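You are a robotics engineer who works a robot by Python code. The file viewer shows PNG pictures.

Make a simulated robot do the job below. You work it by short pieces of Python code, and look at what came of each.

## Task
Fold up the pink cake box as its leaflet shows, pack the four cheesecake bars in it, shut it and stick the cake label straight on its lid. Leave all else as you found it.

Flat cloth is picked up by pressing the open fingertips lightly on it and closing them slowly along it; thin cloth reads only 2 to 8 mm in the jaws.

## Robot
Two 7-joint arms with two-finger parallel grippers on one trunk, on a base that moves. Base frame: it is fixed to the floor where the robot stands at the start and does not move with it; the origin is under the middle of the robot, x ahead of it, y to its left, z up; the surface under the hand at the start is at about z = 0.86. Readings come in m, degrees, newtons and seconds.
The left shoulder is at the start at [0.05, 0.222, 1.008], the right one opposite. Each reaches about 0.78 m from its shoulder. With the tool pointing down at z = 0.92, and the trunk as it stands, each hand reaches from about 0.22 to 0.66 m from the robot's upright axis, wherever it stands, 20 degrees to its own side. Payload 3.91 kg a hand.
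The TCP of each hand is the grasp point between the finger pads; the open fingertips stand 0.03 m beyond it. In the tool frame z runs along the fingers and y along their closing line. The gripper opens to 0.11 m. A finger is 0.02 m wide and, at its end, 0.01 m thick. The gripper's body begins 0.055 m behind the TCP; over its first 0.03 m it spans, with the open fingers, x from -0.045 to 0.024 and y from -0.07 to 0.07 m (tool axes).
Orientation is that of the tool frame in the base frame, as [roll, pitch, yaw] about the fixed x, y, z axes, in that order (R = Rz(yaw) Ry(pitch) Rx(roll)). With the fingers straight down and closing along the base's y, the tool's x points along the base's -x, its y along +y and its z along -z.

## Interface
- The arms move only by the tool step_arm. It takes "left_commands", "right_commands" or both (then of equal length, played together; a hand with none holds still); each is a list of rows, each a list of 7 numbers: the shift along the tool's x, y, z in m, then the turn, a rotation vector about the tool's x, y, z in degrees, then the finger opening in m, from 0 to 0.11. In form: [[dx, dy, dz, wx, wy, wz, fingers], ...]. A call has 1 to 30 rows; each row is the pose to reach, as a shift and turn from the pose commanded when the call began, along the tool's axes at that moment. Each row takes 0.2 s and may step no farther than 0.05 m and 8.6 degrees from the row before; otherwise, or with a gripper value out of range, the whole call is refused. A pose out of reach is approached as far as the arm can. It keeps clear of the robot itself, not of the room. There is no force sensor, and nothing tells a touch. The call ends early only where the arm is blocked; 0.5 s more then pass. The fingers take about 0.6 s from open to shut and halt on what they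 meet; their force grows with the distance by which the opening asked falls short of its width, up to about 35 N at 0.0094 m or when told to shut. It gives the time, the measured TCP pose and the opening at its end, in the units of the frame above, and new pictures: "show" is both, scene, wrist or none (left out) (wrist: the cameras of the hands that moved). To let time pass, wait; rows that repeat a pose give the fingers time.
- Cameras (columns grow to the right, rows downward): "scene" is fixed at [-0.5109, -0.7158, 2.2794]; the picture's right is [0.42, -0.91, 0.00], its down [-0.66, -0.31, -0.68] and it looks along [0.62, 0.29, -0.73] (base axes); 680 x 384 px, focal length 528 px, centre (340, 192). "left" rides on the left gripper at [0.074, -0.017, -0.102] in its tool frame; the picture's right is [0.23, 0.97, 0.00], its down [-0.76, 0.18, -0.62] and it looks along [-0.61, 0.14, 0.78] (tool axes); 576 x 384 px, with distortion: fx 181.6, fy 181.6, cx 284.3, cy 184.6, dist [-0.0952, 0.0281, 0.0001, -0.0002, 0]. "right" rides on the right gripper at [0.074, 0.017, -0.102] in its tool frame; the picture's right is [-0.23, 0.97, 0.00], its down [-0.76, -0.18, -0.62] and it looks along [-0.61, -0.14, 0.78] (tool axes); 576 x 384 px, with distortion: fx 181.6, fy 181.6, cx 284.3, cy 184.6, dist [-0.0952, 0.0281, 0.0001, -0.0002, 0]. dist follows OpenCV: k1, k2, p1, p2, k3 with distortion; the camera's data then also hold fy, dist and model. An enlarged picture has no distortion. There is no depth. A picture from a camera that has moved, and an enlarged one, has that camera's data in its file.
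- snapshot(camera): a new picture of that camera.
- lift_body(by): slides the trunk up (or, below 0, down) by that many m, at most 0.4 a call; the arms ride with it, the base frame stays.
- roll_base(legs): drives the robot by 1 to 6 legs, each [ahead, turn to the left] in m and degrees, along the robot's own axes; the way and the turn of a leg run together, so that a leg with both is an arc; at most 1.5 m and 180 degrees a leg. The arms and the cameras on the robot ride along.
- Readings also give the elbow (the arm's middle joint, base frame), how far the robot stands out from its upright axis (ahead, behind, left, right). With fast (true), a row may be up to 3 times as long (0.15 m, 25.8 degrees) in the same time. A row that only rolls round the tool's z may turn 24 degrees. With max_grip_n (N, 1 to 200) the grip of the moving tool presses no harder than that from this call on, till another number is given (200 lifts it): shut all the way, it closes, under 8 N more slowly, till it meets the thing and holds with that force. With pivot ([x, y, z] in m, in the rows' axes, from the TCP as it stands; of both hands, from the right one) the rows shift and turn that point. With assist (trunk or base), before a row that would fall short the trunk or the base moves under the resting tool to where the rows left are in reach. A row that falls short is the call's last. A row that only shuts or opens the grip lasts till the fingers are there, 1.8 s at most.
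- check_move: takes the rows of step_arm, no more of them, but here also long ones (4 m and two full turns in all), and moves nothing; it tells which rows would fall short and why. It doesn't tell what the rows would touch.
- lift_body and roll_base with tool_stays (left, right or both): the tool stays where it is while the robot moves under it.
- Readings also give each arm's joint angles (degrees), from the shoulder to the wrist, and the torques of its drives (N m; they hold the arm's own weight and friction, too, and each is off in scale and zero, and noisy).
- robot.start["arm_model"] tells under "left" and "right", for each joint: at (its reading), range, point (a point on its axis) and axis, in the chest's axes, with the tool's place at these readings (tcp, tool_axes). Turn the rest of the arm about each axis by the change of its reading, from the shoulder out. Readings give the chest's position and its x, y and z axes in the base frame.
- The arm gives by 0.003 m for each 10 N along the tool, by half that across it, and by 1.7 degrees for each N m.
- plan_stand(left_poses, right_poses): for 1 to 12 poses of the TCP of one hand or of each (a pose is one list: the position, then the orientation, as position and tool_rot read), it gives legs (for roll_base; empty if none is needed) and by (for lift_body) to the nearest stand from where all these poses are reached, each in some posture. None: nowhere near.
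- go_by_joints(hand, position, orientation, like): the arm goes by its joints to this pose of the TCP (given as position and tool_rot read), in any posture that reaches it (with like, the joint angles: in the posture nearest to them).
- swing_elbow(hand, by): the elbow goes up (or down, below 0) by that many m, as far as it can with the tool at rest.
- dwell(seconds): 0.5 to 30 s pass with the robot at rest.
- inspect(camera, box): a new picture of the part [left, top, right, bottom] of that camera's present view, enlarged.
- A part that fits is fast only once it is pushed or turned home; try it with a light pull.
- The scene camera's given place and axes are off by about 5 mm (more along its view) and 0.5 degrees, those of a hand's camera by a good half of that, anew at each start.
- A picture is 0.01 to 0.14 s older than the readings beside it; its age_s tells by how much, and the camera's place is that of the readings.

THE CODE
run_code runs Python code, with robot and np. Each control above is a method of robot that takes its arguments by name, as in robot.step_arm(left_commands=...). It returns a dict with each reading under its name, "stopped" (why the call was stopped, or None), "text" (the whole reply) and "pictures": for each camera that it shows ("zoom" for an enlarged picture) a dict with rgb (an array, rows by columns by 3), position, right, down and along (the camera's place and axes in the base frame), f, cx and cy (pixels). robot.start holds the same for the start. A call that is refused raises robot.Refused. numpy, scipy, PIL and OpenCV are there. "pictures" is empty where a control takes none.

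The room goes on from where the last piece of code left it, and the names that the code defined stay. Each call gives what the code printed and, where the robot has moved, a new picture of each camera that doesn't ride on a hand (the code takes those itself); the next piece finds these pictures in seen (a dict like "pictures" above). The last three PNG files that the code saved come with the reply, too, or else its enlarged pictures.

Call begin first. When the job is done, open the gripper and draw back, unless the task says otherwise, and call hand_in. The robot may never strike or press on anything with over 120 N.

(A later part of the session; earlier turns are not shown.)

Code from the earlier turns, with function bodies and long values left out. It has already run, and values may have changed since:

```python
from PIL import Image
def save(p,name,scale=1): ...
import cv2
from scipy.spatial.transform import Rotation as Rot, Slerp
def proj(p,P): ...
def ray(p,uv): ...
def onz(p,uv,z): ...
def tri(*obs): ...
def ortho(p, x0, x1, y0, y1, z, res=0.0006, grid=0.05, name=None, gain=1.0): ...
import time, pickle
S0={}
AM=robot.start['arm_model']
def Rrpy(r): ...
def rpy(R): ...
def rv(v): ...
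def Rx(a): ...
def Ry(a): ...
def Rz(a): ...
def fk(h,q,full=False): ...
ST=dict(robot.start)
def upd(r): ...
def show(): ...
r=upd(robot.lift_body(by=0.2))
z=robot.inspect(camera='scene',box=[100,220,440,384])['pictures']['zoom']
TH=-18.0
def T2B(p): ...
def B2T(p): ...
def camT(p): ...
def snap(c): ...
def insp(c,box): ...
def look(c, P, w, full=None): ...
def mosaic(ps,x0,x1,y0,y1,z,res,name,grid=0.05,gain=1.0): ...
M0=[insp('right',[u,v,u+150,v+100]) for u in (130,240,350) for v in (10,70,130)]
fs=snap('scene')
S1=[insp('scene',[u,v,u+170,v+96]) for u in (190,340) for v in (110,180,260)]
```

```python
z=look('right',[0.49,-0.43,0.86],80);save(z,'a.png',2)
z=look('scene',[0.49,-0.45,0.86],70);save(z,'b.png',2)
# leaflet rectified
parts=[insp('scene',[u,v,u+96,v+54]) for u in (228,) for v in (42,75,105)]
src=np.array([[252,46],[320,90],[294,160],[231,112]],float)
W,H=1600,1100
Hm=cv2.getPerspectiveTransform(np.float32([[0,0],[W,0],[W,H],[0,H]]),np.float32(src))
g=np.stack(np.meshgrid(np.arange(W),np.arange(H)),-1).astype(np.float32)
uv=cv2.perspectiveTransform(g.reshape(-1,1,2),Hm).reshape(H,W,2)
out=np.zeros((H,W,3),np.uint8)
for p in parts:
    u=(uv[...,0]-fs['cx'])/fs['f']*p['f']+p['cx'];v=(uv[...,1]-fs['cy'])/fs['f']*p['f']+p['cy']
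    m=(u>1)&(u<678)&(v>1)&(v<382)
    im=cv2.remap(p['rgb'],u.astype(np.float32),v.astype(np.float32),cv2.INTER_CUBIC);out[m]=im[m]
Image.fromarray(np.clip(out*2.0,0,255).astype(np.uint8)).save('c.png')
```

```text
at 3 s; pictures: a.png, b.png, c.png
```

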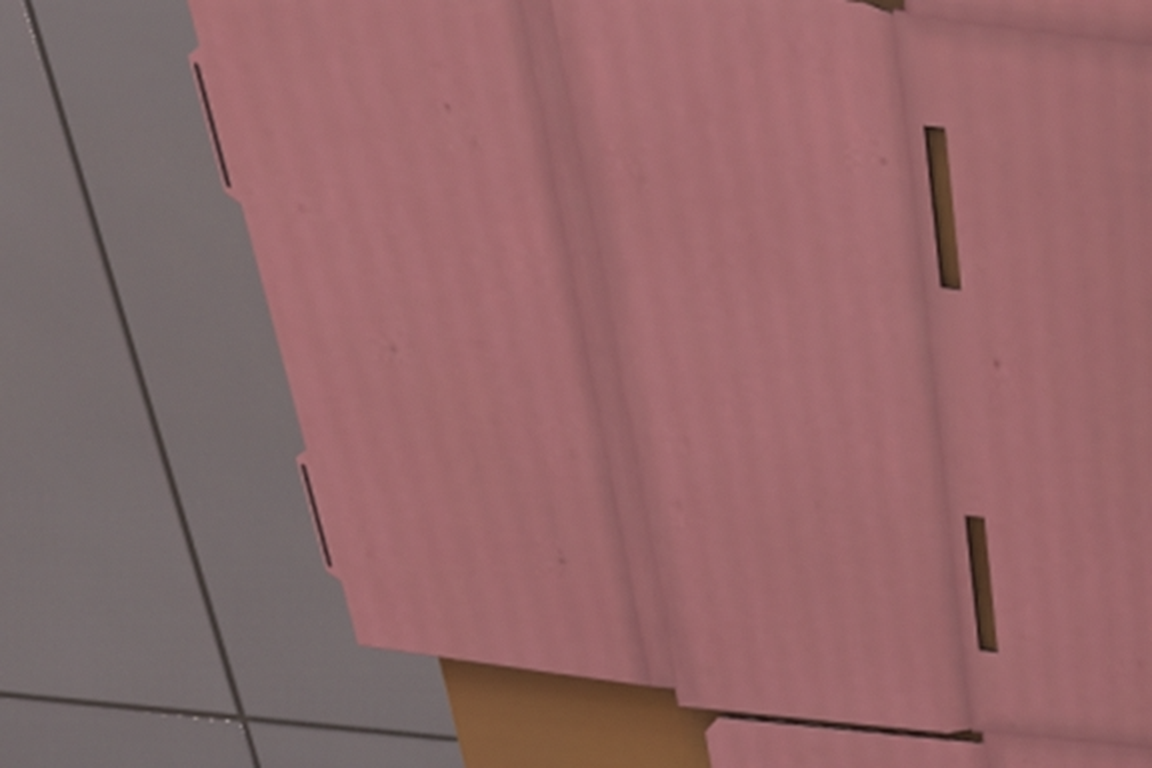

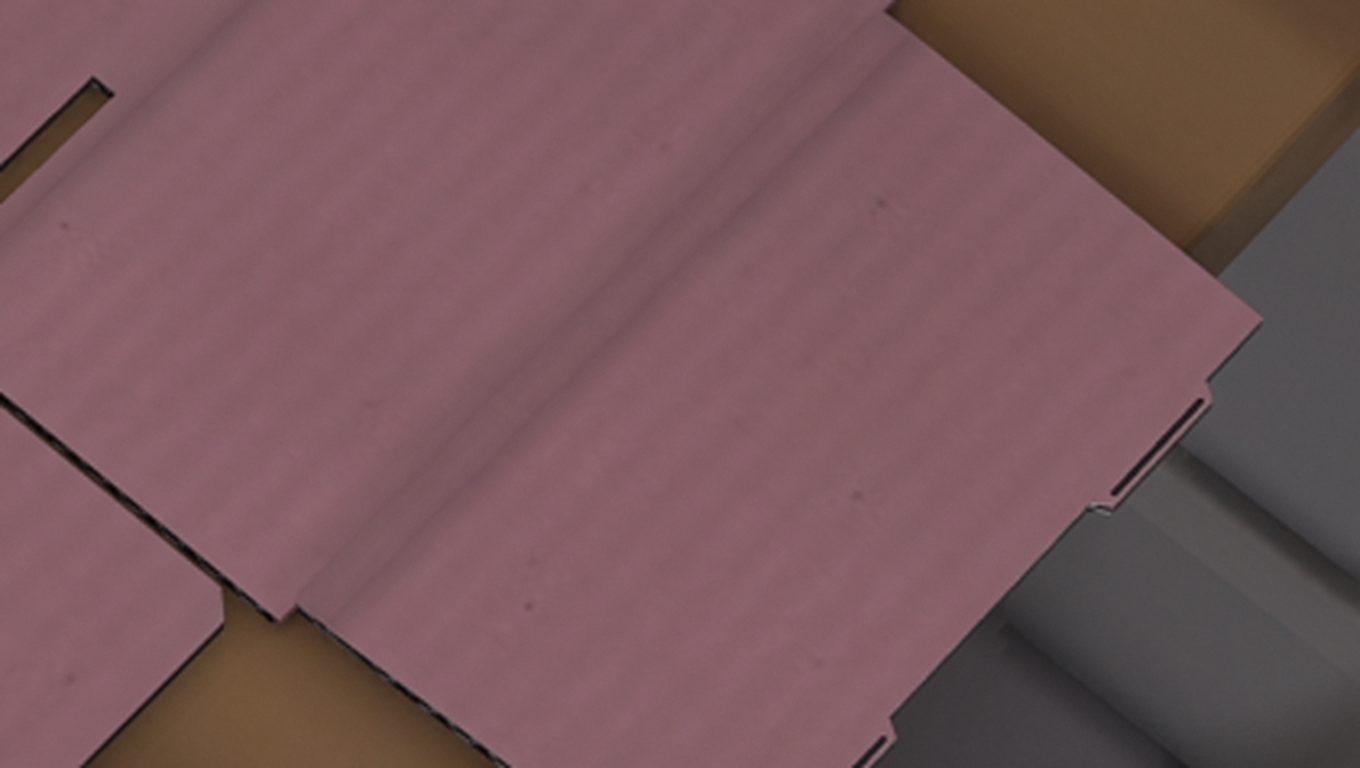

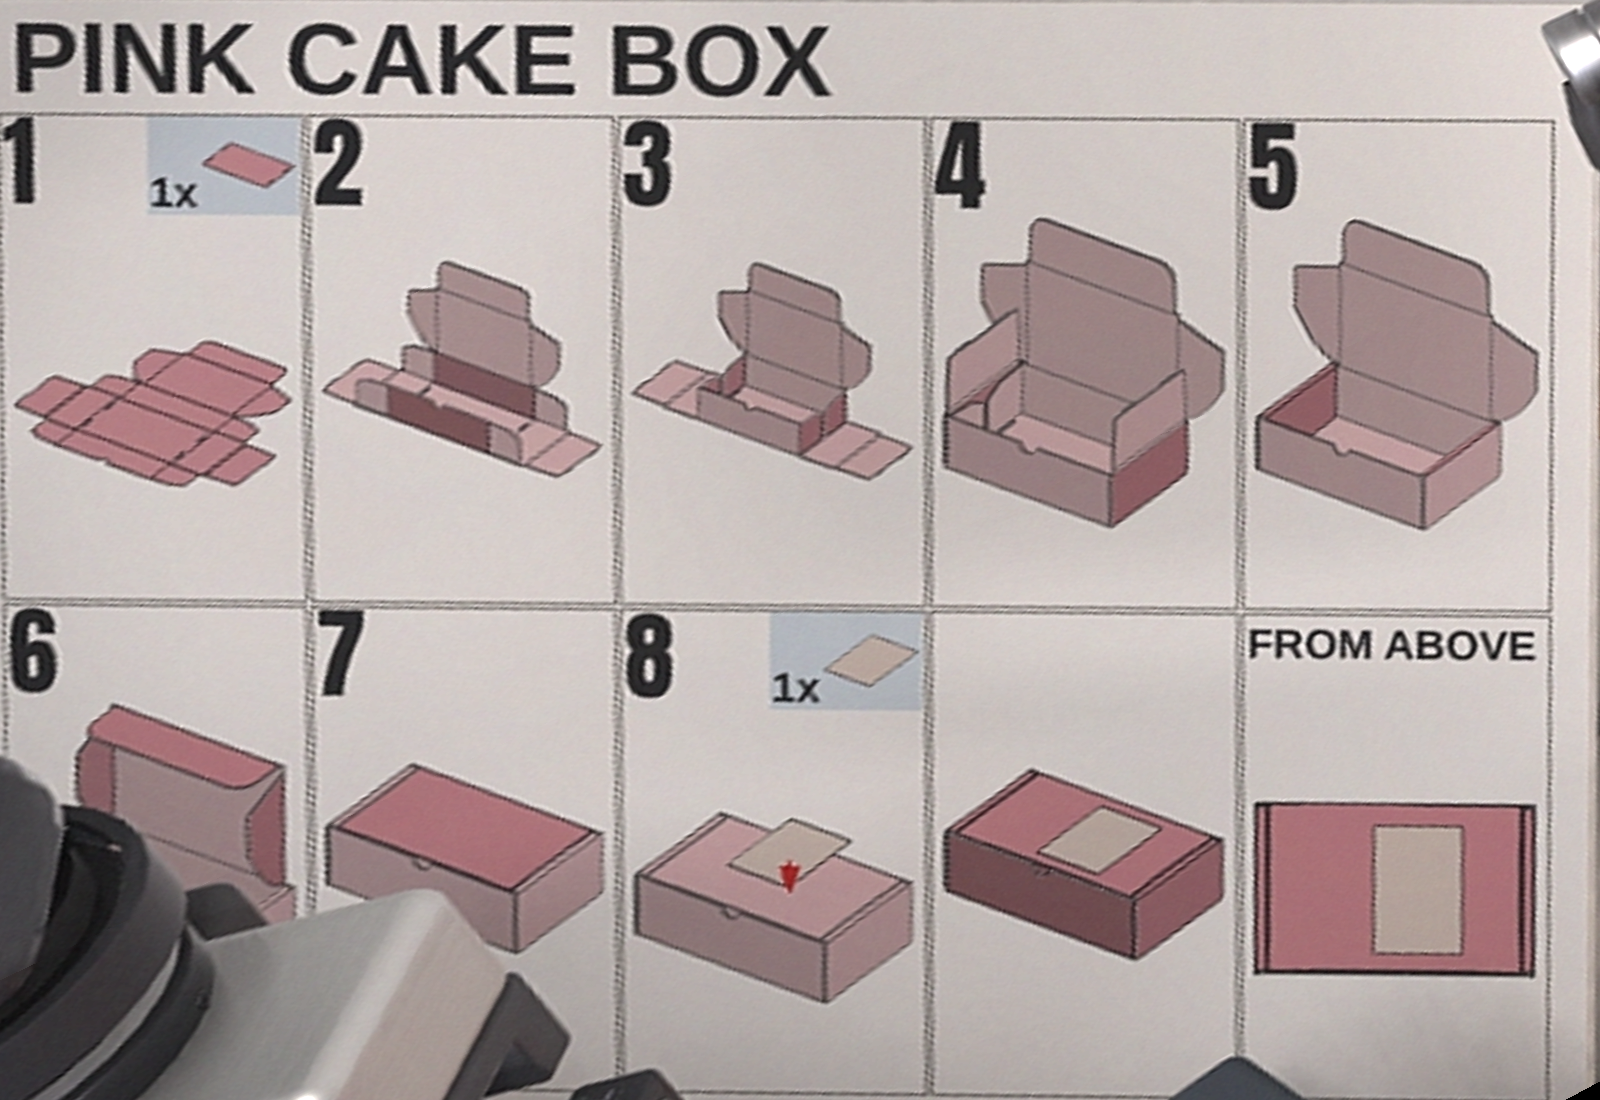

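```python
TH=-18.75
from scipy.optimize import least_squares
def ori(z,y):
    z=np.array(z,float);z/=np.linalg.norm(z);y=np.array(y,float);y-=z*(y@z);y/=np.linalg.norm(y)
    return np.stack([np.cross(y,z),y,z],1)
DOWN=ori([0,0,-1],[0,1,0])
def meas(h): return B2T(ST[h+'_position']), Rz(-TH)@Rrpy(ST[h+'_tool_rot'])
def chestT(): return B2T(ST['chest position']), Rz(-TH)@np.array(ST['chest axes']).T
def ik(h,P,R,q0,chest=None,wc=0.02,qref=None):
    c,C=chest or chestT(); P=C.T@(np.asarray(P)-c);R=C.T@R
    rg=np.array(AM[h]['range']);mid=rg.mean(1);half=(rg[:,1]-rg[:,0])/2
    q=np.clip(np.array(q0,float),rg[:,0]+1,rg[:,1]-1)
    for it in range(150):
        p,O,pts,ax=fk(h,q,True)
        e=np.r_[P-p,0.2*Rot.from_matrix(R@O.T).as_rotvec()]
        J=np.r_[np.cross(ax,p-pts).T,0.2*ax.T]
        Ji=J.T@np.linalg.inv(J@J.T+1e-4*np.eye(6))
        g=-((q-mid)/half)**5*0.3 if qref is None else np.radians(np.array(qref)-q)*0.3
        dq=Ji@e+(np.eye(7)-np.linalg.pinv(J)@J)@g*(it<120)
        n=np.abs(dq).max()
        if n>0.25:dq*=0.25/n
        q=np.clip(q+np.degrees(dq),rg[:,0],rg[:,1])
        if n<1e-4:break
    p,O,pts,ax=fk(h,q,True);err=np.linalg.norm(np.r_[P-p,0.2*Rot.from_matrix(R@O.T).as_rotvec()])
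    return q,err,np.minimum(q-rg[:,0],rg[:,1]-q).min(),C@pts[3]+c
def ikall(h,P,R,chest=None,n=14):
    rg=np.array(AM[h]['range']);out=[];rs=np.random.RandomState(0)
    for i in range(n):
        q,e,m,el=ik(h,P,R,rs.uniform(rg[:,0],rg[:,1]),chest)
        if e<0.002 and not any(np.abs(q-o[0]).max()<12 for o in out): out.append((q,m,el))
    return sorted(out,key=lambda o:-o[1])
ch=(np.array([-0.03,-0.23,1.207]),np.eye(3))
for h,s in(('left',1),('right',-1)):
  for nm,P,R in [('ready',[0.40,-0.23+s*0.2,1.05],DOWN),('press',[0.44,-0.23+s*0.05,0.89],DOWN),('front45',[0.29,-0.23+s*0.05,0.86],ori([1,0,-1],[0,1,0])),('side45',[0.44,-0.23+s*0.2,0.89],ori([0,-s,-1],[s,0,0]))]:
    print(h,nm)
    for q,m,el in ikall(h,P,R,ch)[:4]: print('   ',q.round(0),round(m),el)
```

```text
left ready
    [ 101.   49.  -98.  107.  -83.   88. -123.] 27 [0.2283 0.2021 1.2461]
    [100.  49. -96. 107.  96. -90.  58.] 25 [0.2289 0.2026 1.2401]
left press
    [  80.   18. -100.   81.  -98.   76. -115.] 39 [0.3045 0.0642 1.1536]
    [ 74.  18. -92.  81.  76. -81.  64.] 34 [0.298  0.0667 1.1286]
    [  30.  -22.   -8.   81.  164.  114. -169.] 0 [ 0.1758 -0.1211  0.9792]
left front45
    [-12.  10. -49. 125. -35. -78.  46.] 19 [-0.0278  0.0283  0.9148]
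    [  85.    2. -138.  125. -156.   92.  -35.] 8 [ 0.3152 -0.0096  1.1643]
left side45
    [ 58.  53. -77.  81. -61.  59.  99.] 56 [0.1875 0.2178 1.1068]
    [ 38.  45. -43.  81.  99. -74. -76.] 41 [0.1662 0.194  1.043 ]
    [ 93. -16. 132.  81. 100.  90.  23.] 7 [ 0.3102 -0.0768  1.208 ]
    [  88.  -20.  125.   81.  -74.  -96. -156.] 3 [ 0.3056 -0.0918  1.188 ]
right ready
    [ 101.   49.  -98.  107.  -83.   88. -123.] 27 [ 0.2284 -0.6621  1.2461]
    [100.  49. -96. 107.  96. -90.  58.] 25 [ 0.2289 -0.6625  1.2401]
right press
    [  80.   18. -100.   81.  -98.   76. -115.] 39 [ 0.3045 -0.5241  1.1536]
    [ 74.  18. -92.  81.  76. -81.  64.] 34 [ 0.2981 -0.5266  1.1287]
    [  30.  -22.   -8.   81.  164.  114. -169.] 0 [ 0.1759 -0.3389  0.9793]
right front45
    [-12.  10. -49. 125. -35. -78.  46.] 19 [-0.0278 -0.4882  0.9148]
    [  85.    2. -138.  125. -156.   92.  -35.] 8 [ 0.3152 -0.4503  1.1644]
right side45
    [ 58.  53. -77.  81. -61.  59.  99.] 56 [ 0.1876 -0.6777  1.1068]
    [ 38.  45. -43.  81.  99. -74. -76.] 41 [ 0.1662 -0.654   1.043 ]
    [ 93. -16. 132.  81. 100.  90.  23.] 7 [ 0.3102 -0.3831  1.208 ]
    [  88.  -20.  125.   81.  -74.  -96. -156.] 3 [ 0.3056 -0.3681  1.188 ]
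at 3 s; pictures: none, as the robot has not moved
```

```python
r=upd(robot.roll_base(legs=[[0,-18.65],[-0.05,0],[0,-90],[0.23,0],[0,90]]));show()
print(chestT())
```

```text
left [0.2729, -0.2817, 1.2731] [-180.0, 0.0, 160.4] 0.1098 [114.5, 18.0, -73.2, 83.1, 112.5, -115.4, 73.8]
right [0.1295, -0.5908, 1.373] [180.0, 0.0, 160.5] 0.1098 [-16.1, 142.4, 45.8, 77.7, -41.1, 112.5, -152.6]
base [-0.1277, -0.1967, -19.3] chest [-0.1226, -0.2001, 1.2061] out [0.445, 0.293, 0.364, 0.466] stopped None t 13.8
(array([-0.0518, -0.2289,  1.2061]), array([[ 0.9999,  0.0132,  0.    ],
       [-0.0132,  0.9999,  0.0002],
       [ 0.    , -0.0002,  1.    ]]))
at 14 s; pictures: scene
```

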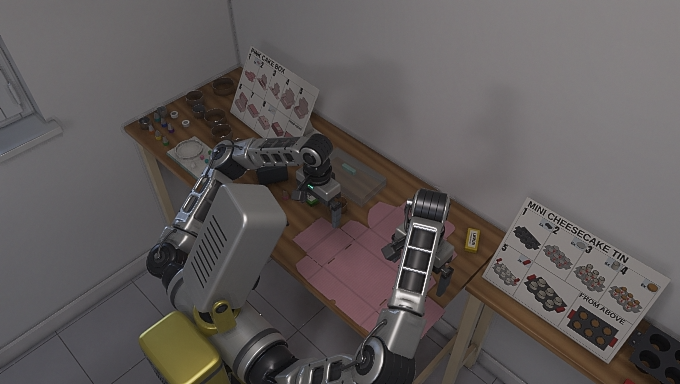

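```python
CMD={};G={'left':0.11,'right':0.11}
def sync(*hs):
    for h in hs or('left','right'): CMD[h]=meas(h)
def interp(a,b,t):
    return a[0]+(b[0]-a[0])*t, a[1]@Rot.from_rotvec(Rot.from_matrix(a[1].T@b[1]).as_rotvec()*t).as_matrix(), a[2]+(b[2]-a[2])*t
def plan(W,dp,da,dg=1):
    hs=list(W);n=len(W[hs[0]]);assert all(len(W[h])==n for h in hs)
    cur={h:(CMD[h][0],CMD[h][1],G[h]) for h in hs};rows={h:[] for h in hs}
    for i in range(n):
        nx={};k=1
        for h in hs:
            w=tuple(W[h][i])+(None,)*3
            nx[h]=(cur[h][0] if w[0] is None else np.array(w[0],float),cur[h][1] if w[1] is None else w[1],cur[h][2] if w[2] is None else w[2])
            k=max(k,int(np.ceil(np.linalg.norm(nx[h][0]-cur[h][0])/dp-1e-6)),int(np.ceil(np.degrees(Rot.from_matrix(cur[h][1].T@nx[h][1]).magnitude())/da-1e-6)),int(np.ceil(abs(nx[h][2]-cur[h][2])/dg-1e-6)))
        for h in hs:
            rows[h]+=[interp(cur[h],nx[h],(j+1)/k) for j in range(k)]
        cur=nx
    return rows
def rel(h,rows):
    P,R=CMD[h]
    return [[float(v) for v in np.r_[R.T@(p-P),np.degrees(Rot.from_matrix(R.T@O).as_rotvec()),np.clip(g,0,0.11)]] for p,O,g in rows]
class Stop(Exception):pass
def dev(h):
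    P,R=meas(h);return ((P-CMD[h][0])*1000).round(1),np.degrees(Rot.from_matrix(R@CMD[h][1].T).as_rotvec()).round(1)
def rep(*hs):
    for h in hs or('left','right'):
        d=dev(h);print(h,'at',meas(h)[0],'dev mm',d[0],'deg',d[1],'gap',ST[h+'_finger_gap'],'q',np.round(ST[h+'_joint angles']).astype(int))
def chk(L=None,R=None):
    W={h:w for h,w in(('left',L),('right',R)) if w is not None}
    rows=plan(W,10,170)
    r=robot.check_move(**{h+'_commands':rel(h,rows[h]) for h in W});print(r['text']);return r
def go(L=None,R=None,dp=0.03,da=7,dg=1,quiet=False,**kw):
    W={h:w for h,w in(('left',L),('right',R)) if w is not None}
    rows=plan(W,dp,da,dg);n=len(rows[list(W)[0]])
    for i in range(0,n,30):
        r=upd(robot.step_arm(**{h+'_commands':rel(h,rows[h][i:i+30]) for h in W},**kw))
        extra=[k for k in r if k not in robot.start]
        if r['stopped'] or extra:
            print('!!',r['stopped'],{k:r[k] for k in extra},'chunk',i,'of',n)
        if r['stopped']:
            for h in W:
                d=[np.linalg.norm(p-meas(h)[0])+0.1*Rot.from_matrix(O.T@meas(h)[1]).magnitude() for p,O,g in rows[h][i:i+30]]
                G[h]=rows[h][i+int(np.argmin(d))][2]
            sync(*W);rep(*W);raise Stop(r['stopped'])
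        for h in W:
            p,O,g=rows[h][min(i+30,n)-1];CMD[h]=(p,O);G[h]=g
    if not quiet:rep(*W)
    return r
def byj(h,P,R,like):
    q,e,m,el=ik(h,P,R,like,qref=like)
    r=upd(robot.go_by_joints(hand=h,position=[float(v) for v in T2B(P)],orientation=[float(v) for v in rpy(Rz(TH)@R)],like=[float(v) for v in q]))
    sync(h);rep(h);print(r['stopped'],'wanted',q.round(0))
sync()
Q2=[95,49,-92,105,93,-88,58]
byj('left',[0.40,-0.03,1.12],DOWN,Q2)
byj('right',[0.40,-0.45,1.12],DOWN,Q2)
```

```text
left at [ 0.4006 -0.0297  1.1195] dev mm [0. 0. 0.] deg [0. 0. 0.] gap 0.1098 q [ 102   46  -86   98  100 -101   55]
None wanted [ 103.   46.  -88.   98.  101. -100.   54.]
right at [ 0.3996 -0.4502  1.1202] dev mm [0. 0. 0.] deg [0. 0. 0.] gap 0.1098 q [ 102   46  -86   97   99 -102   51]
None wanted [ 103.   47.  -88.   97.  101. -100.   51.]
at 22 s; pictures: scene
```

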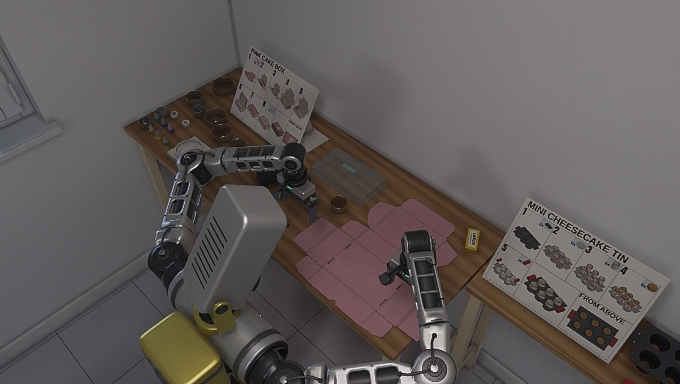

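```python
def tiles(c,x0,x1,y0,y1,z,w=150):
    f=snap(c);H,W=f['rgb'].shape[:2];h=w*H/W
    X,Y=np.meshgrid(np.linspace(x0,x1,25),np.linspace(y0,y1,25))
    uv=proj(f,np.stack([X,Y,np.full_like(X,z)],-1)).reshape(-1,2)
    uv=uv[(uv[:,0]>0)&(uv[:,0]<W)&(uv[:,1]>0)&(uv[:,1]<H)]
    su,sv=w*0.8,h*0.8;cells=set((int(u//su),int(v//sv)) for u,v in uv);out=[]
    for i,j in cells:
        u=np.clip((i+.5)*su,w/2,W-w/2);v=np.clip((j+.5)*sv,h/2,H-h/2)
        out.append(insp(c,[u-w/2,v-h/2,u+w/2,v+h/2]))
    return out
def top(c,x0,x1,y0,y1,z,name,res=0.0005,w=None,grid=0.05):
    ps=tiles(c,x0,x1,y0,y1,z,w or(130 if c=='scene' else 200))
    mosaic(ps,x0,x1,y0,y1,z,res,name,grid=grid,gain=1.5 if c=='scene' else 1.1);return ps
t=time.time()
CL=top('left',0.3,0.9,-0.55,0.1,0.862,'a.png')
CR=top('right',0.3,0.9,-0.55,0.1,0.862,'b.png')
CS=top('scene',0.3,0.9,-0.55,0.1,0.862,'c.png')
print(time.time()-t,len(CL),len(CR),len(CS))
```

```text
57.30045032501221 8 9 12
at 22 s; pictures: a.png, b.png, c.png
```

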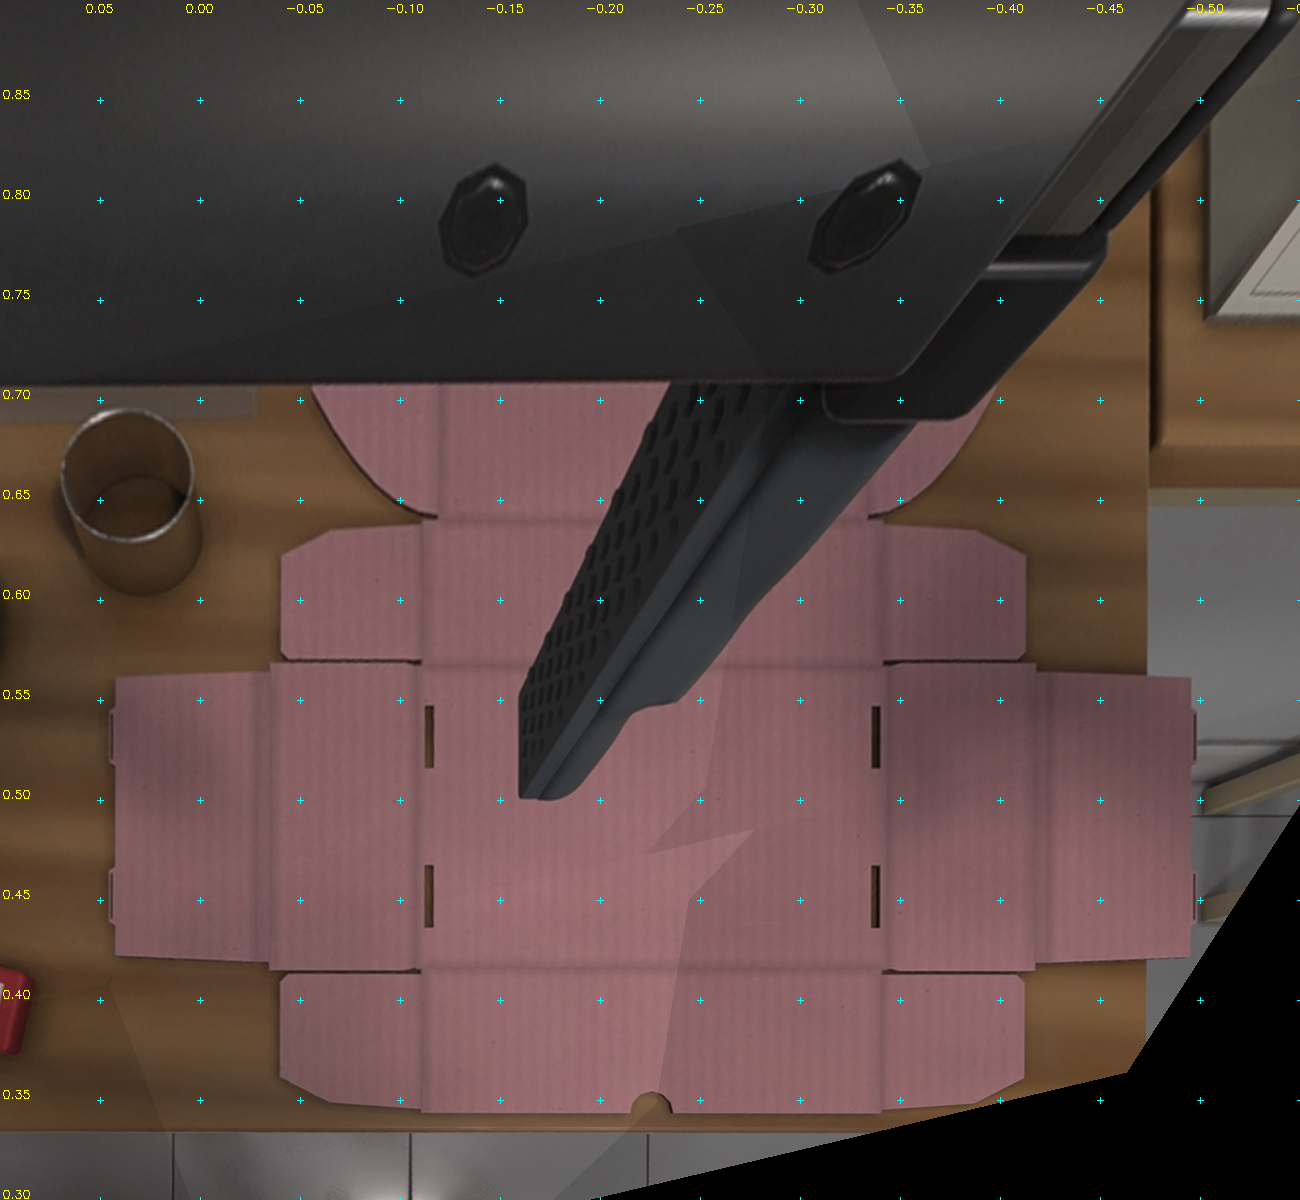

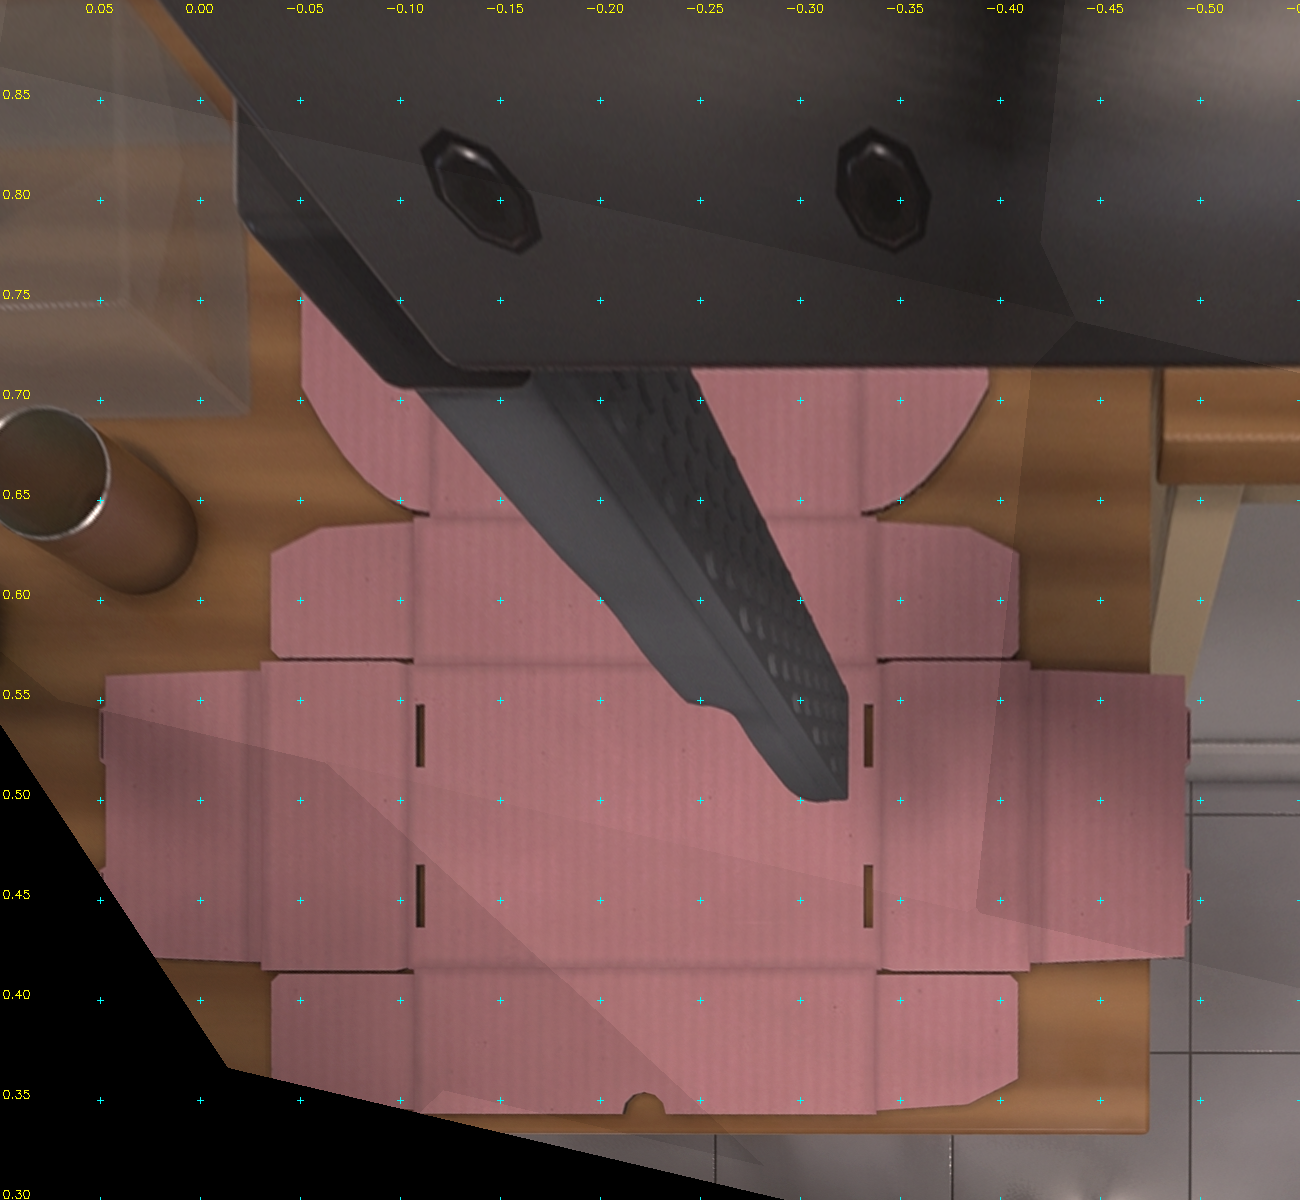

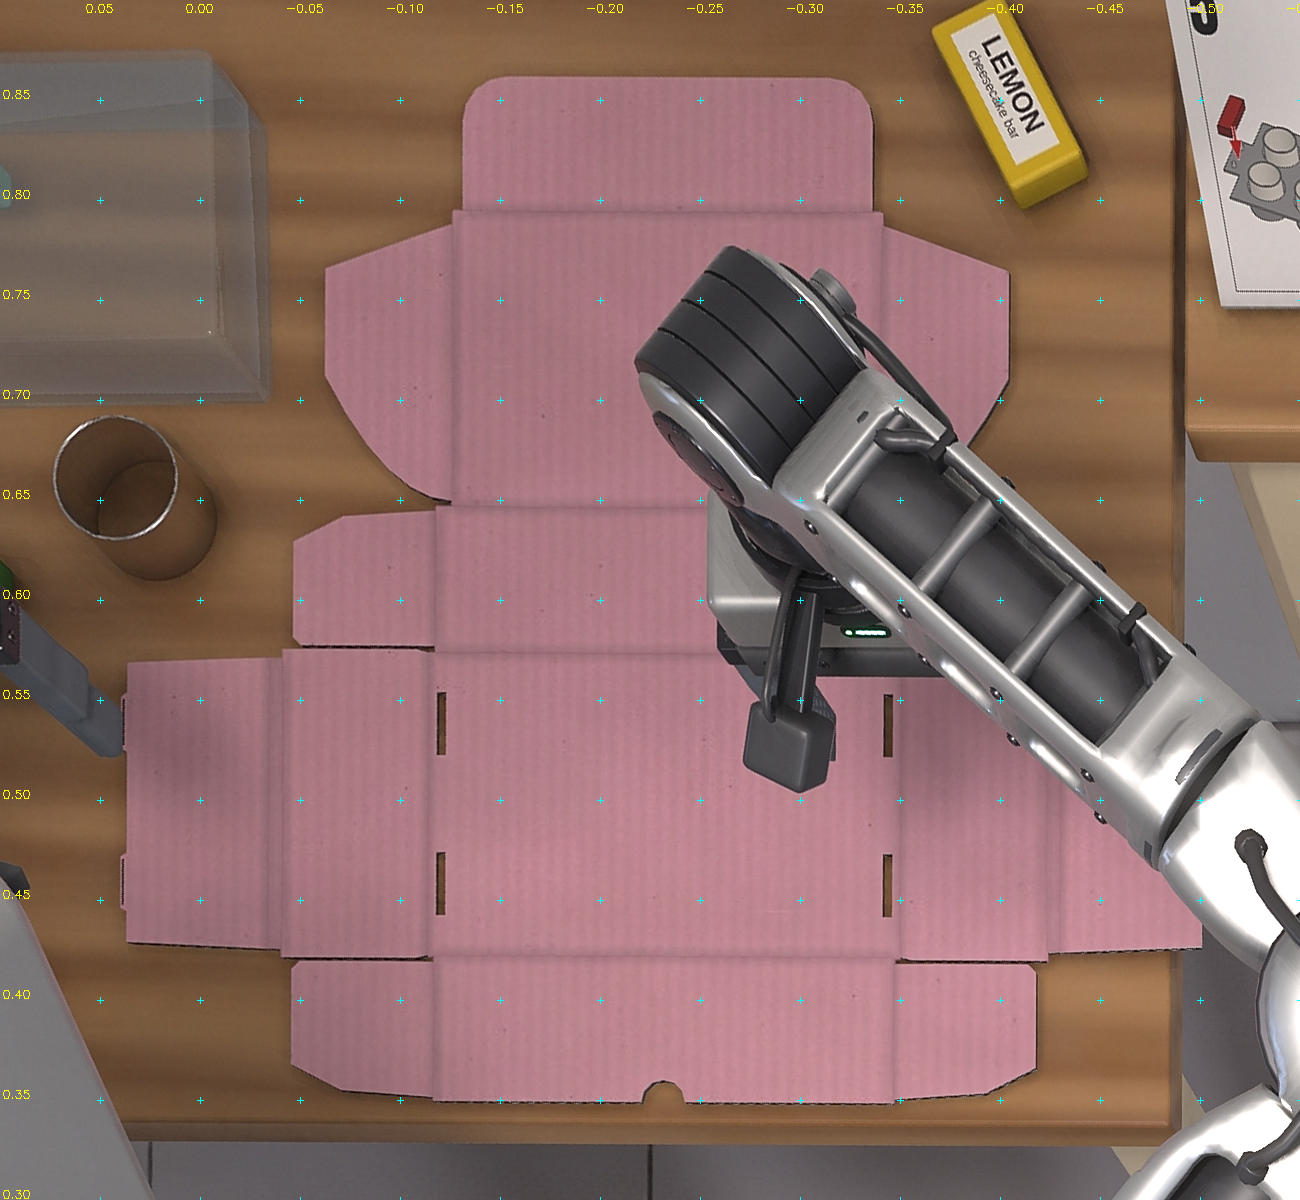

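```python
sync()
go(L=[([0.49,-0.12,1.0],DOWN,0.0),([0.49,-0.135,0.905],DOWN,0.0)],R=[([0.49,-0.33,1.0],DOWN,0.0),([0.49,-0.315,0.905],DOWN,0.0)])
for z in np.arange(0.900,0.887,-0.002):
    go(L=[([0.49,-0.135,z],)],R=[([0.49,-0.315,z],)],quiet=True)
    print(round(z,4),dev('left'),dev('right'))
    if dev('left')[0][2]>2 or dev('right')[0][2]>2:break
save(snap('left'),'a.png',2)
```

```text
!! None {"left joints allow a turn about the tool's z of": [220.0, -120.0], "right joints allow a turn about the tool's z of": [120.0, -220.0]} chunk 0 of 11
left at [ 0.4881 -0.1338  0.9044] dev mm [-1.9  1.2 -0.6] deg [ 0.1  0.2 -0.4] gap 0.0001 q [ 80  18 -95  64  85 -78  48]
right at [ 0.4894 -0.3146  0.9053] dev mm [-0.6  0.4  0.3] deg [0.3 0.  0.3] gap 0.0 q [ 80  14 -95  61  85 -79  47]
!! None {"left joints allow a turn about the tool's z of": [220.0, -120.0], "right joints allow a turn about the tool's z of": [120.0, -210.0]} chunk 0 of 1
0.9 (array([-1.5,  1. , -0.8]), array([ 0.2,  0.2, -0.2])) (array([-1.6, -0.2, -1. ]), array([0.3, 0.1, 0.3]))
!! None {"left joints allow a turn about the tool's z of": [220.0, -120.0], "right joints allow a turn about the tool's z of": [120.0, -210.0]} chunk 0 of 1
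0.898 (array([-0.9,  1.6, -0.1]), array([ 0.2,  0.2, -0.3])) (array([-0.3, -0.2,  0.3]), array([0.3, 0.1, 0.3]))
!! None {"left joints allow a turn about the tool's z of": [220.0, -120.0], "right joints allow a turn about the tool's z of": [120.0, -210.0]} chunk 0 of 1
0.896 (array([-1.3,  0.9, -0.4]), array([ 0.2,  0.2, -0.3])) (array([-2. ,  1. , -0.1]), array([0.3, 0.1, 0.3]))
!! None {"left joints allow a turn about the tool's z of": [220.0, -120.0], "right joints allow a turn about the tool's z of": [120.0, -210.0]} chunk 0 of 1
0.894 (array([-0.8,  2.2, -0.8]), array([ 0.2,  0.2, -0.3])) (array([-1.4, -0.4, -0.8]), array([0.3, 0.1, 0.3]))
!! None {"left joints allow a turn about the tool's z of": [220.0, -120.0], "right joints allow a turn about the tool's z of": [120.0, -210.0]} chunk 0 of 1
0.892 (array([-0.9,  2.2,  0.9]), array([ 0.2,  0.1, -0.2])) (array([-0.6,  0.2,  0.7]), array([0.1, 0. , 0.3]))
!! None {"left joints allow a turn about the tool's z of": [220.0, -120.0], "right joints allow a turn about the tool's z of": [130.0, -210.0]} chunk 0 of 1
0.89 (array([-0.9,  2.2,  2.8]), array([ 0. ,  0.1, -0.2])) (array([-0.8,  0.3,  2.6]), array([0.1, 0. , 0.3]))
at 28 s; pictures: scene, a.png
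```

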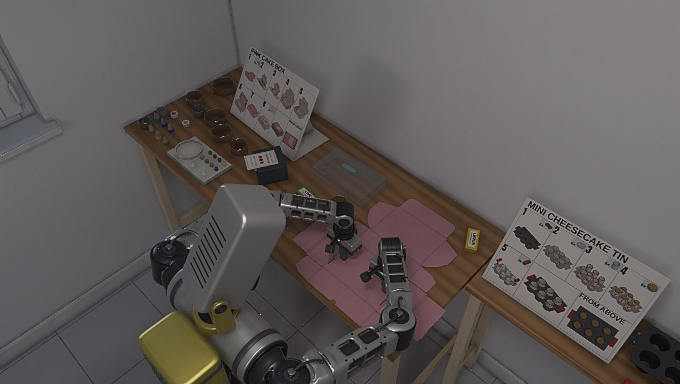

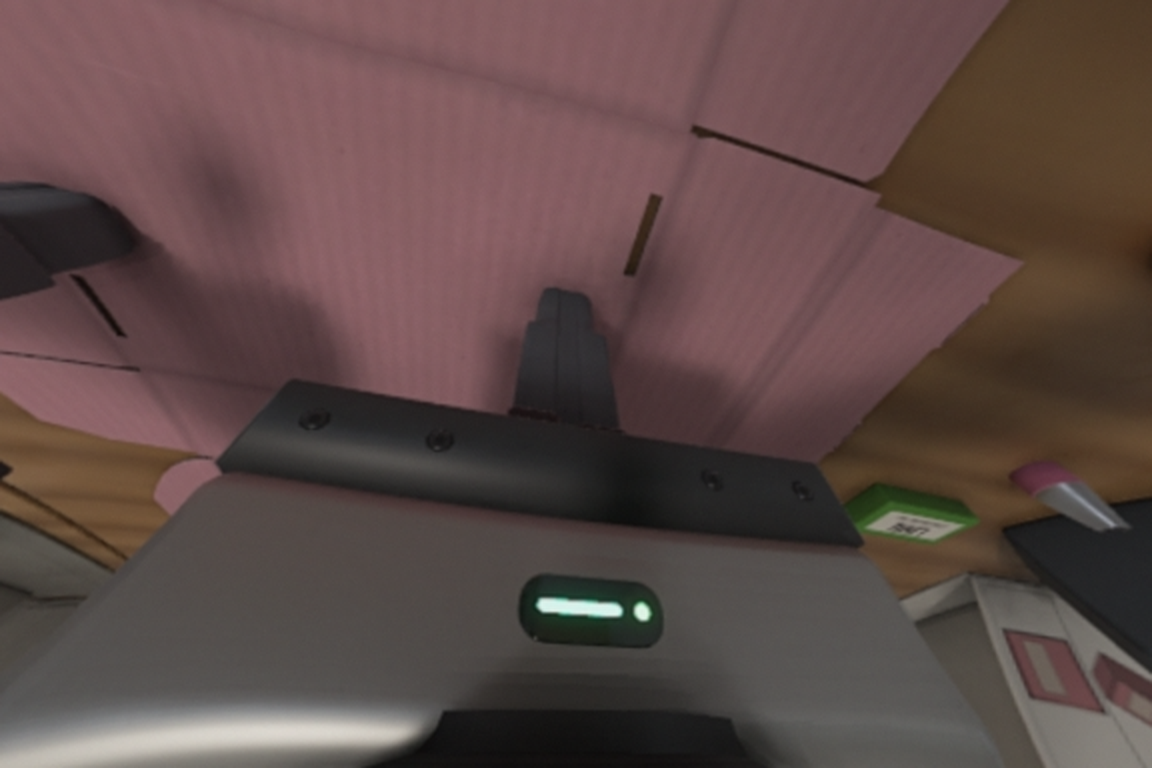

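```python
import inspect as _i
def go(L=None,R=None,dp=0.03,da=7,dg=1,quiet=False,**kw):
    W={h:w for h,w in(('left',L),('right',R)) if w is not None}
    rows=plan(W,dp,da,dg);n=len(rows[list(W)[0]])
    for i in range(0,n,30):
        r=upd(robot.step_arm(**{h+'_commands':rel(h,rows[h][i:i+30]) for h in W},**kw))
        extra=[k for k in r if k not in robot.start and 'allow a turn' not in k]
        if r['stopped'] or extra:
            print('!!',r['stopped'],{k:r[k] for k in extra},'chunk',i,'of',n)
        if r['stopped'] or any('short' in k for k in extra):
            for h in W:
                d=[np.linalg.norm(p-meas(h)[0])+0.1*Rot.from_matrix(O.T@meas(h)[1]).magnitude() for p,O,g in rows[h][i:i+30]]
                G[h]=rows[h][i+int(np.argmin(d))][2]
            sync(*W);rep(*W);raise Stop(r['stopped'])
        for h in W:
            p,O,g=rows[h][min(i+30,n)-1];CMD[h]=(p,O);G[h]=g
    if not quiet:rep(*W)
    return r
go(L=[([0.49,-0.135,0.891],),([0.425,-0.135,0.891],)],R=[([0.49,-0.315,0.891],),([0.425,-0.315,0.891],)],dp=0.006)
go(L=[([0.425,-0.135,0.92],)],R=[([0.425,-0.315,0.92],)])
go(R=[([0.40,-0.33,1.05],)])
ortho(snap('right'),0.25,0.8,-0.55,0.1,0.863,name='a.png')
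```

```text
left at [ 0.425  -0.1341  0.8927] dev mm [-0.   0.9  1.7] deg [ 0.  -0.  -0.2] gap 0.0001 q [ 79  26 -97  85  81 -77  61]
right at [ 0.4243 -0.3156  0.8927] dev mm [-0.7 -0.6  1.7] deg [ 0.2 -0.1  0.4] gap 0.0 q [ 79  22 -98  82  81 -77  60]
left at [ 0.4233 -0.1337  0.9195] dev mm [-1.7  1.3 -0.5] deg [ 0.2  0.3 -0.2] gap 0.0001 q [ 81  27 -96  87  82 -80  62]
right at [ 0.4237 -0.3155  0.9193] dev mm [-1.3 -0.5 -0.7] deg [0.2 0.2 0.3] gap 0.0 q [ 81  23 -96  84  83 -80  61]
right at [ 0.3996 -0.3301  1.0502] dev mm [-0.4 -0.1  0.2] deg [0.2 0.1 0.3] gap 0.0 q [ 94  30 -89  96  94 -92  65]
at 33 s; pictures: scene, a.png
```

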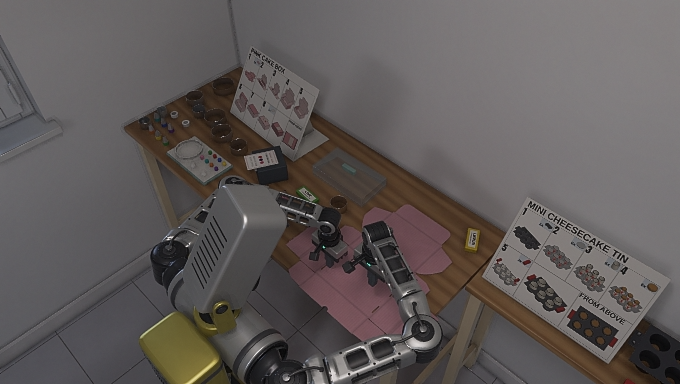

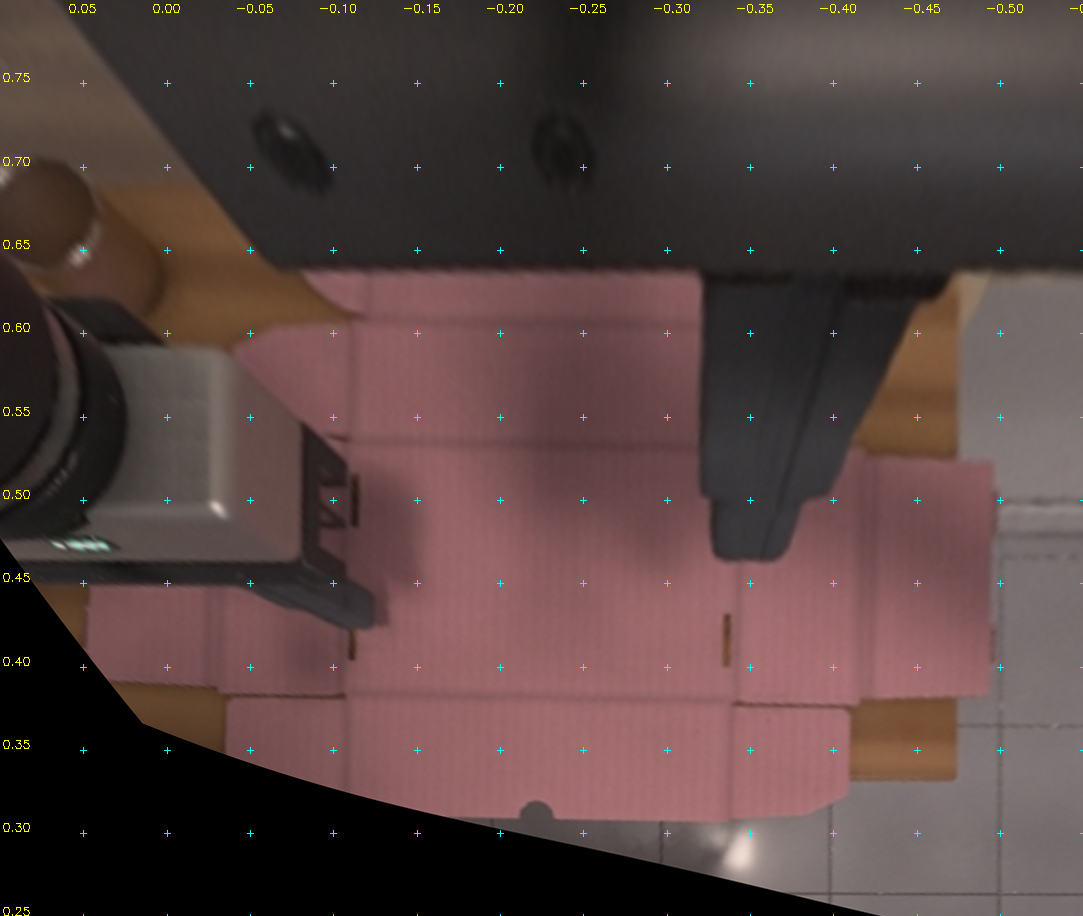

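```python
go(L=[([0.48,-0.135,0.92],),([0.48,-0.135,0.898],)],R=[([0.48,-0.315,0.92],),([0.48,-0.315,0.898],)],quiet=True)
go(L=[([0.48,-0.135,0.890],),([0.43,-0.135,0.890],)],R=[([0.48,-0.315,0.890],),([0.435,-0.315,0.890],)],dp=0.003)
go(L=[([0.43,-0.135,0.92],)],R=[([0.435,-0.315,0.92],)],quiet=True)
go(R=[([0.36,-0.33,1.05],None,0.11)])
ortho(snap('right'),0.25,0.8,-0.55,0.1,0.863,name='a.png')
```

```text
left at [ 0.4315 -0.1347  0.8929] dev mm [1.5 0.3 2.9] deg [-0.  -0.3 -0. ] gap 0.0001 q [ 78  25 -97  83  80 -77  60]
right at [ 0.4354 -0.3135  0.8936] dev mm [0.4 1.5 3.6] deg [ 0.3 -0.4  0.3] gap 0.0 q [ 78  21 -96  79  81 -77  58]
right at [ 0.3601 -0.3287  1.0505] dev mm [0.1 1.3 0.5] deg [ 0.4  0.2 -0.2] gap 0.1102 q [ 93  32 -88 105  94 -93  72]
at 42 s; pictures: scene, a.png
```

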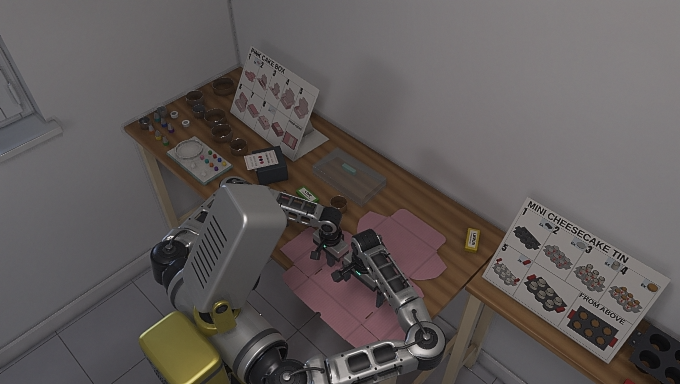

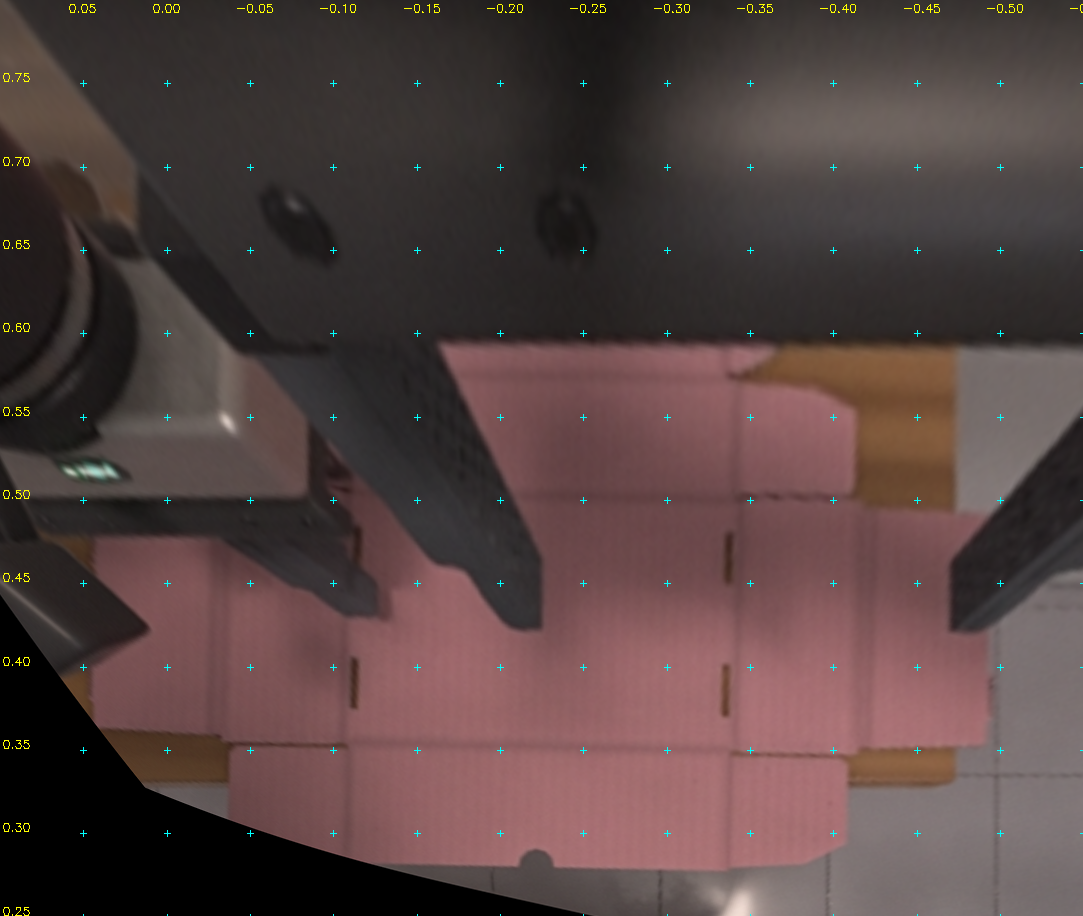

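```python
ZT=0.860
BX=dict(x=0.427,y=-0.2235,yaw=-1.0,z=0.8615,roll=0,pitch=0,f=0,b=0,fl=0,fr=0,bl=0,br=0,sl=0,sr=0,tl=0,tr=0,il=0,ir=0,lid=0,wl=0,wr=0,tk=0)
HD,HW,HH=0.075,0.1170,0.072
def Tm(R=np.eye(3),t=(0,0,0)):
    M=np.eye(4);M[:3,:3]=R;M[:3,3]=t;return M
def frames(B):
    F={};F['base']=M=Tm(Rz(B['yaw'])@Ry(B['pitch'])@Rx(B['roll']),(B['x'],B['y'],B['z']))
    # each panel: own x runs away from its hinge, own z is the inner face's normal
    def ch(M,t,az,a): return M@Tm(Rz(az)@Ry(-a),t)
    F['f']=ch(M,(-HD,0,0),180,B['f']);F['b']=ch(M,(HD,0,0),0,B['b'])
    F['fl']=ch(F['f'],(0,-0.114,0),-90,B['fl']);F['fr']=ch(F['f'],(0,0.114,0),90,B['fr'])
    F['bl']=ch(F['b'],(0,0.114,0),90,B['bl']);F['br']=ch(F['b'],(0,-0.114,0),-90,B['br'])
    for s,n in((1,'l'),(-1,'r')):
        F['s'+n]=ch(M,(0,s*HW,0),s*90,B['s'+n]);F['t'+n]=ch(F['s'+n],(0.0725,0,0),0,B['t'+n]);F['i'+n]=ch(F['t'+n],(0.0072,0,0),0,B['i'+n])
    F['lid']=ch(F['b'],(0.0725,0,0),0,B['lid'])
    F['wl']=ch(F['lid'],(0,0.1065,0),90,B['wl']);F['wr']=ch(F['lid'],(0,-0.1065,0),-90,B['wr']);F['tk']=ch(F['lid'],(0.1465,0,0),0,B['tk'])
    return F
def rect(a,w):return [(0,-w),(a,-w),(a,w),(0,w)]
ear=[(0,0.003),(0.067,0.003),(0.071,0.007),(0.071,0.055),(0.046,0.067),(0,0.071)]
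wing=[(0,0.002),(0.012,0.004),(0.03,0.015),(0.047,0.036),(0.0635,0.064),(0.0635,0.117),(0,0.139)]
SH={'base':[(-HD,-HW),(HD,-HW),(HD,HW),(-HD,HW)],'f':rect(0.072,0.114),'b':rect(0.0725,0.114),
 'fl':ear,'fr':[(a,-b) for a,b in ear],'bl':[(a,-b) for a,b in ear],'br':ear,'lid':rect(0.1465,0.1065),
 'wl':[(a,-b) for a,b in wing],'wr':wing,'tk':[(0,-.102),(0.047,-.102),(0.061,-.096),(0.067,-.082),(0.067,.082),(0.061,.096),(0.047,.102),(0,.102)]}
for n in 'lr':
    SH['s'+n]=rect(0.0725,0.076);SH['t'+n]=rect(0.0072,0.072);SH['i'+n]=[(0,-.072),(0.0705,-.069),(0.0705,.069),(0,.072)]
SLOT=[[(x0,s*0.1085),(x1,s*0.1085),(x1,s*0.113),(x0,s*0.113)] for s in(1,-1) for x0,x1 in((-0.055,-0.024),(0.024,0.055))]
def pp(B,k,xy,z=0): return (frames(B)[k]@np.array([xy[0],xy[1],z,1]))[:3]
def over(p,B=None,name=None,scale=2,gain=None,only=None):
    B=B or BX;F=frames(B)
    if gain is None: gain=1.5 if np.asarray(p['position'])[2]>2 else 1.1
    im=np.clip(cv2.resize(p['rgb'],None,fx=scale,fy=scale,interpolation=cv2.INTER_CUBIC)*gain,0,255).astype(np.uint8)
    for k,poly in list(SH.items())+[('base',s) for s in SLOT]:
        if only is not None and k not in only: continue
        P=np.array([F[k]@[a,b,0,1] for a,b in poly+poly[:1]])[:,:3]
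        P=np.concatenate([np.linspace(P[i],P[i+1],8) for i in range(len(P)-1)])
        uv=(proj(p,P)+0.5)*scale-0.5;d=P-p['position'];ok=(d@p['along'])/np.linalg.norm(d,axis=1)>0.35
        for i in range(len(P)-1):
            if ok[i] and ok[i+1]: cv2.line(im,tuple(np.round(uv[i]).astype(int).tolist()),tuple(np.round(uv[i+1]).astype(int).tolist()),(0,255,255),1,cv2.LINE_AA)
    if name: Image.fromarray(im).save(name)
    return im
over(snap('right'),name='a.png')
R45=ori([1,0,-1],[0,1,0])
def tipE(E,R,ex=-0.01,ey=0): return np.array(E)-R@[ex,ey,0.03]
go(L=[([0.465,-0.15,0.92],),([0.465,-0.15,0.897],)],quiet=True);go(L=[([0.465,-0.15,0.890],)])
path=[(tipE([0.27,-0.30,0.95],R45),R45,0),(tipE([0.255,-0.29,0.815],R45),),(tipE([0.305,-0.29,0.815],R45),),(tipE([0.32,-0.29,0.9],R45),),(tipE([0.39,-0.29,0.9],R45),)]
chk(R=path)
```

```text
left at [ 0.4636 -0.1487  0.8936] dev mm [-1.4  1.3  3.6] deg [ 0.1 -0.1 -0.1] gap 0.0001 q [ 78  19 -96  71  83 -77  54]
right hand would fall short: row 1 (row 1: joint 4 at its end (1 is at the shoulder); short by 0.011 m and 3.0 degrees; another posture of the arm reaches the last pose; with assist the robot looks for a place from which the rows are in reach)
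at 43 s; pictures: scene, a.png
```

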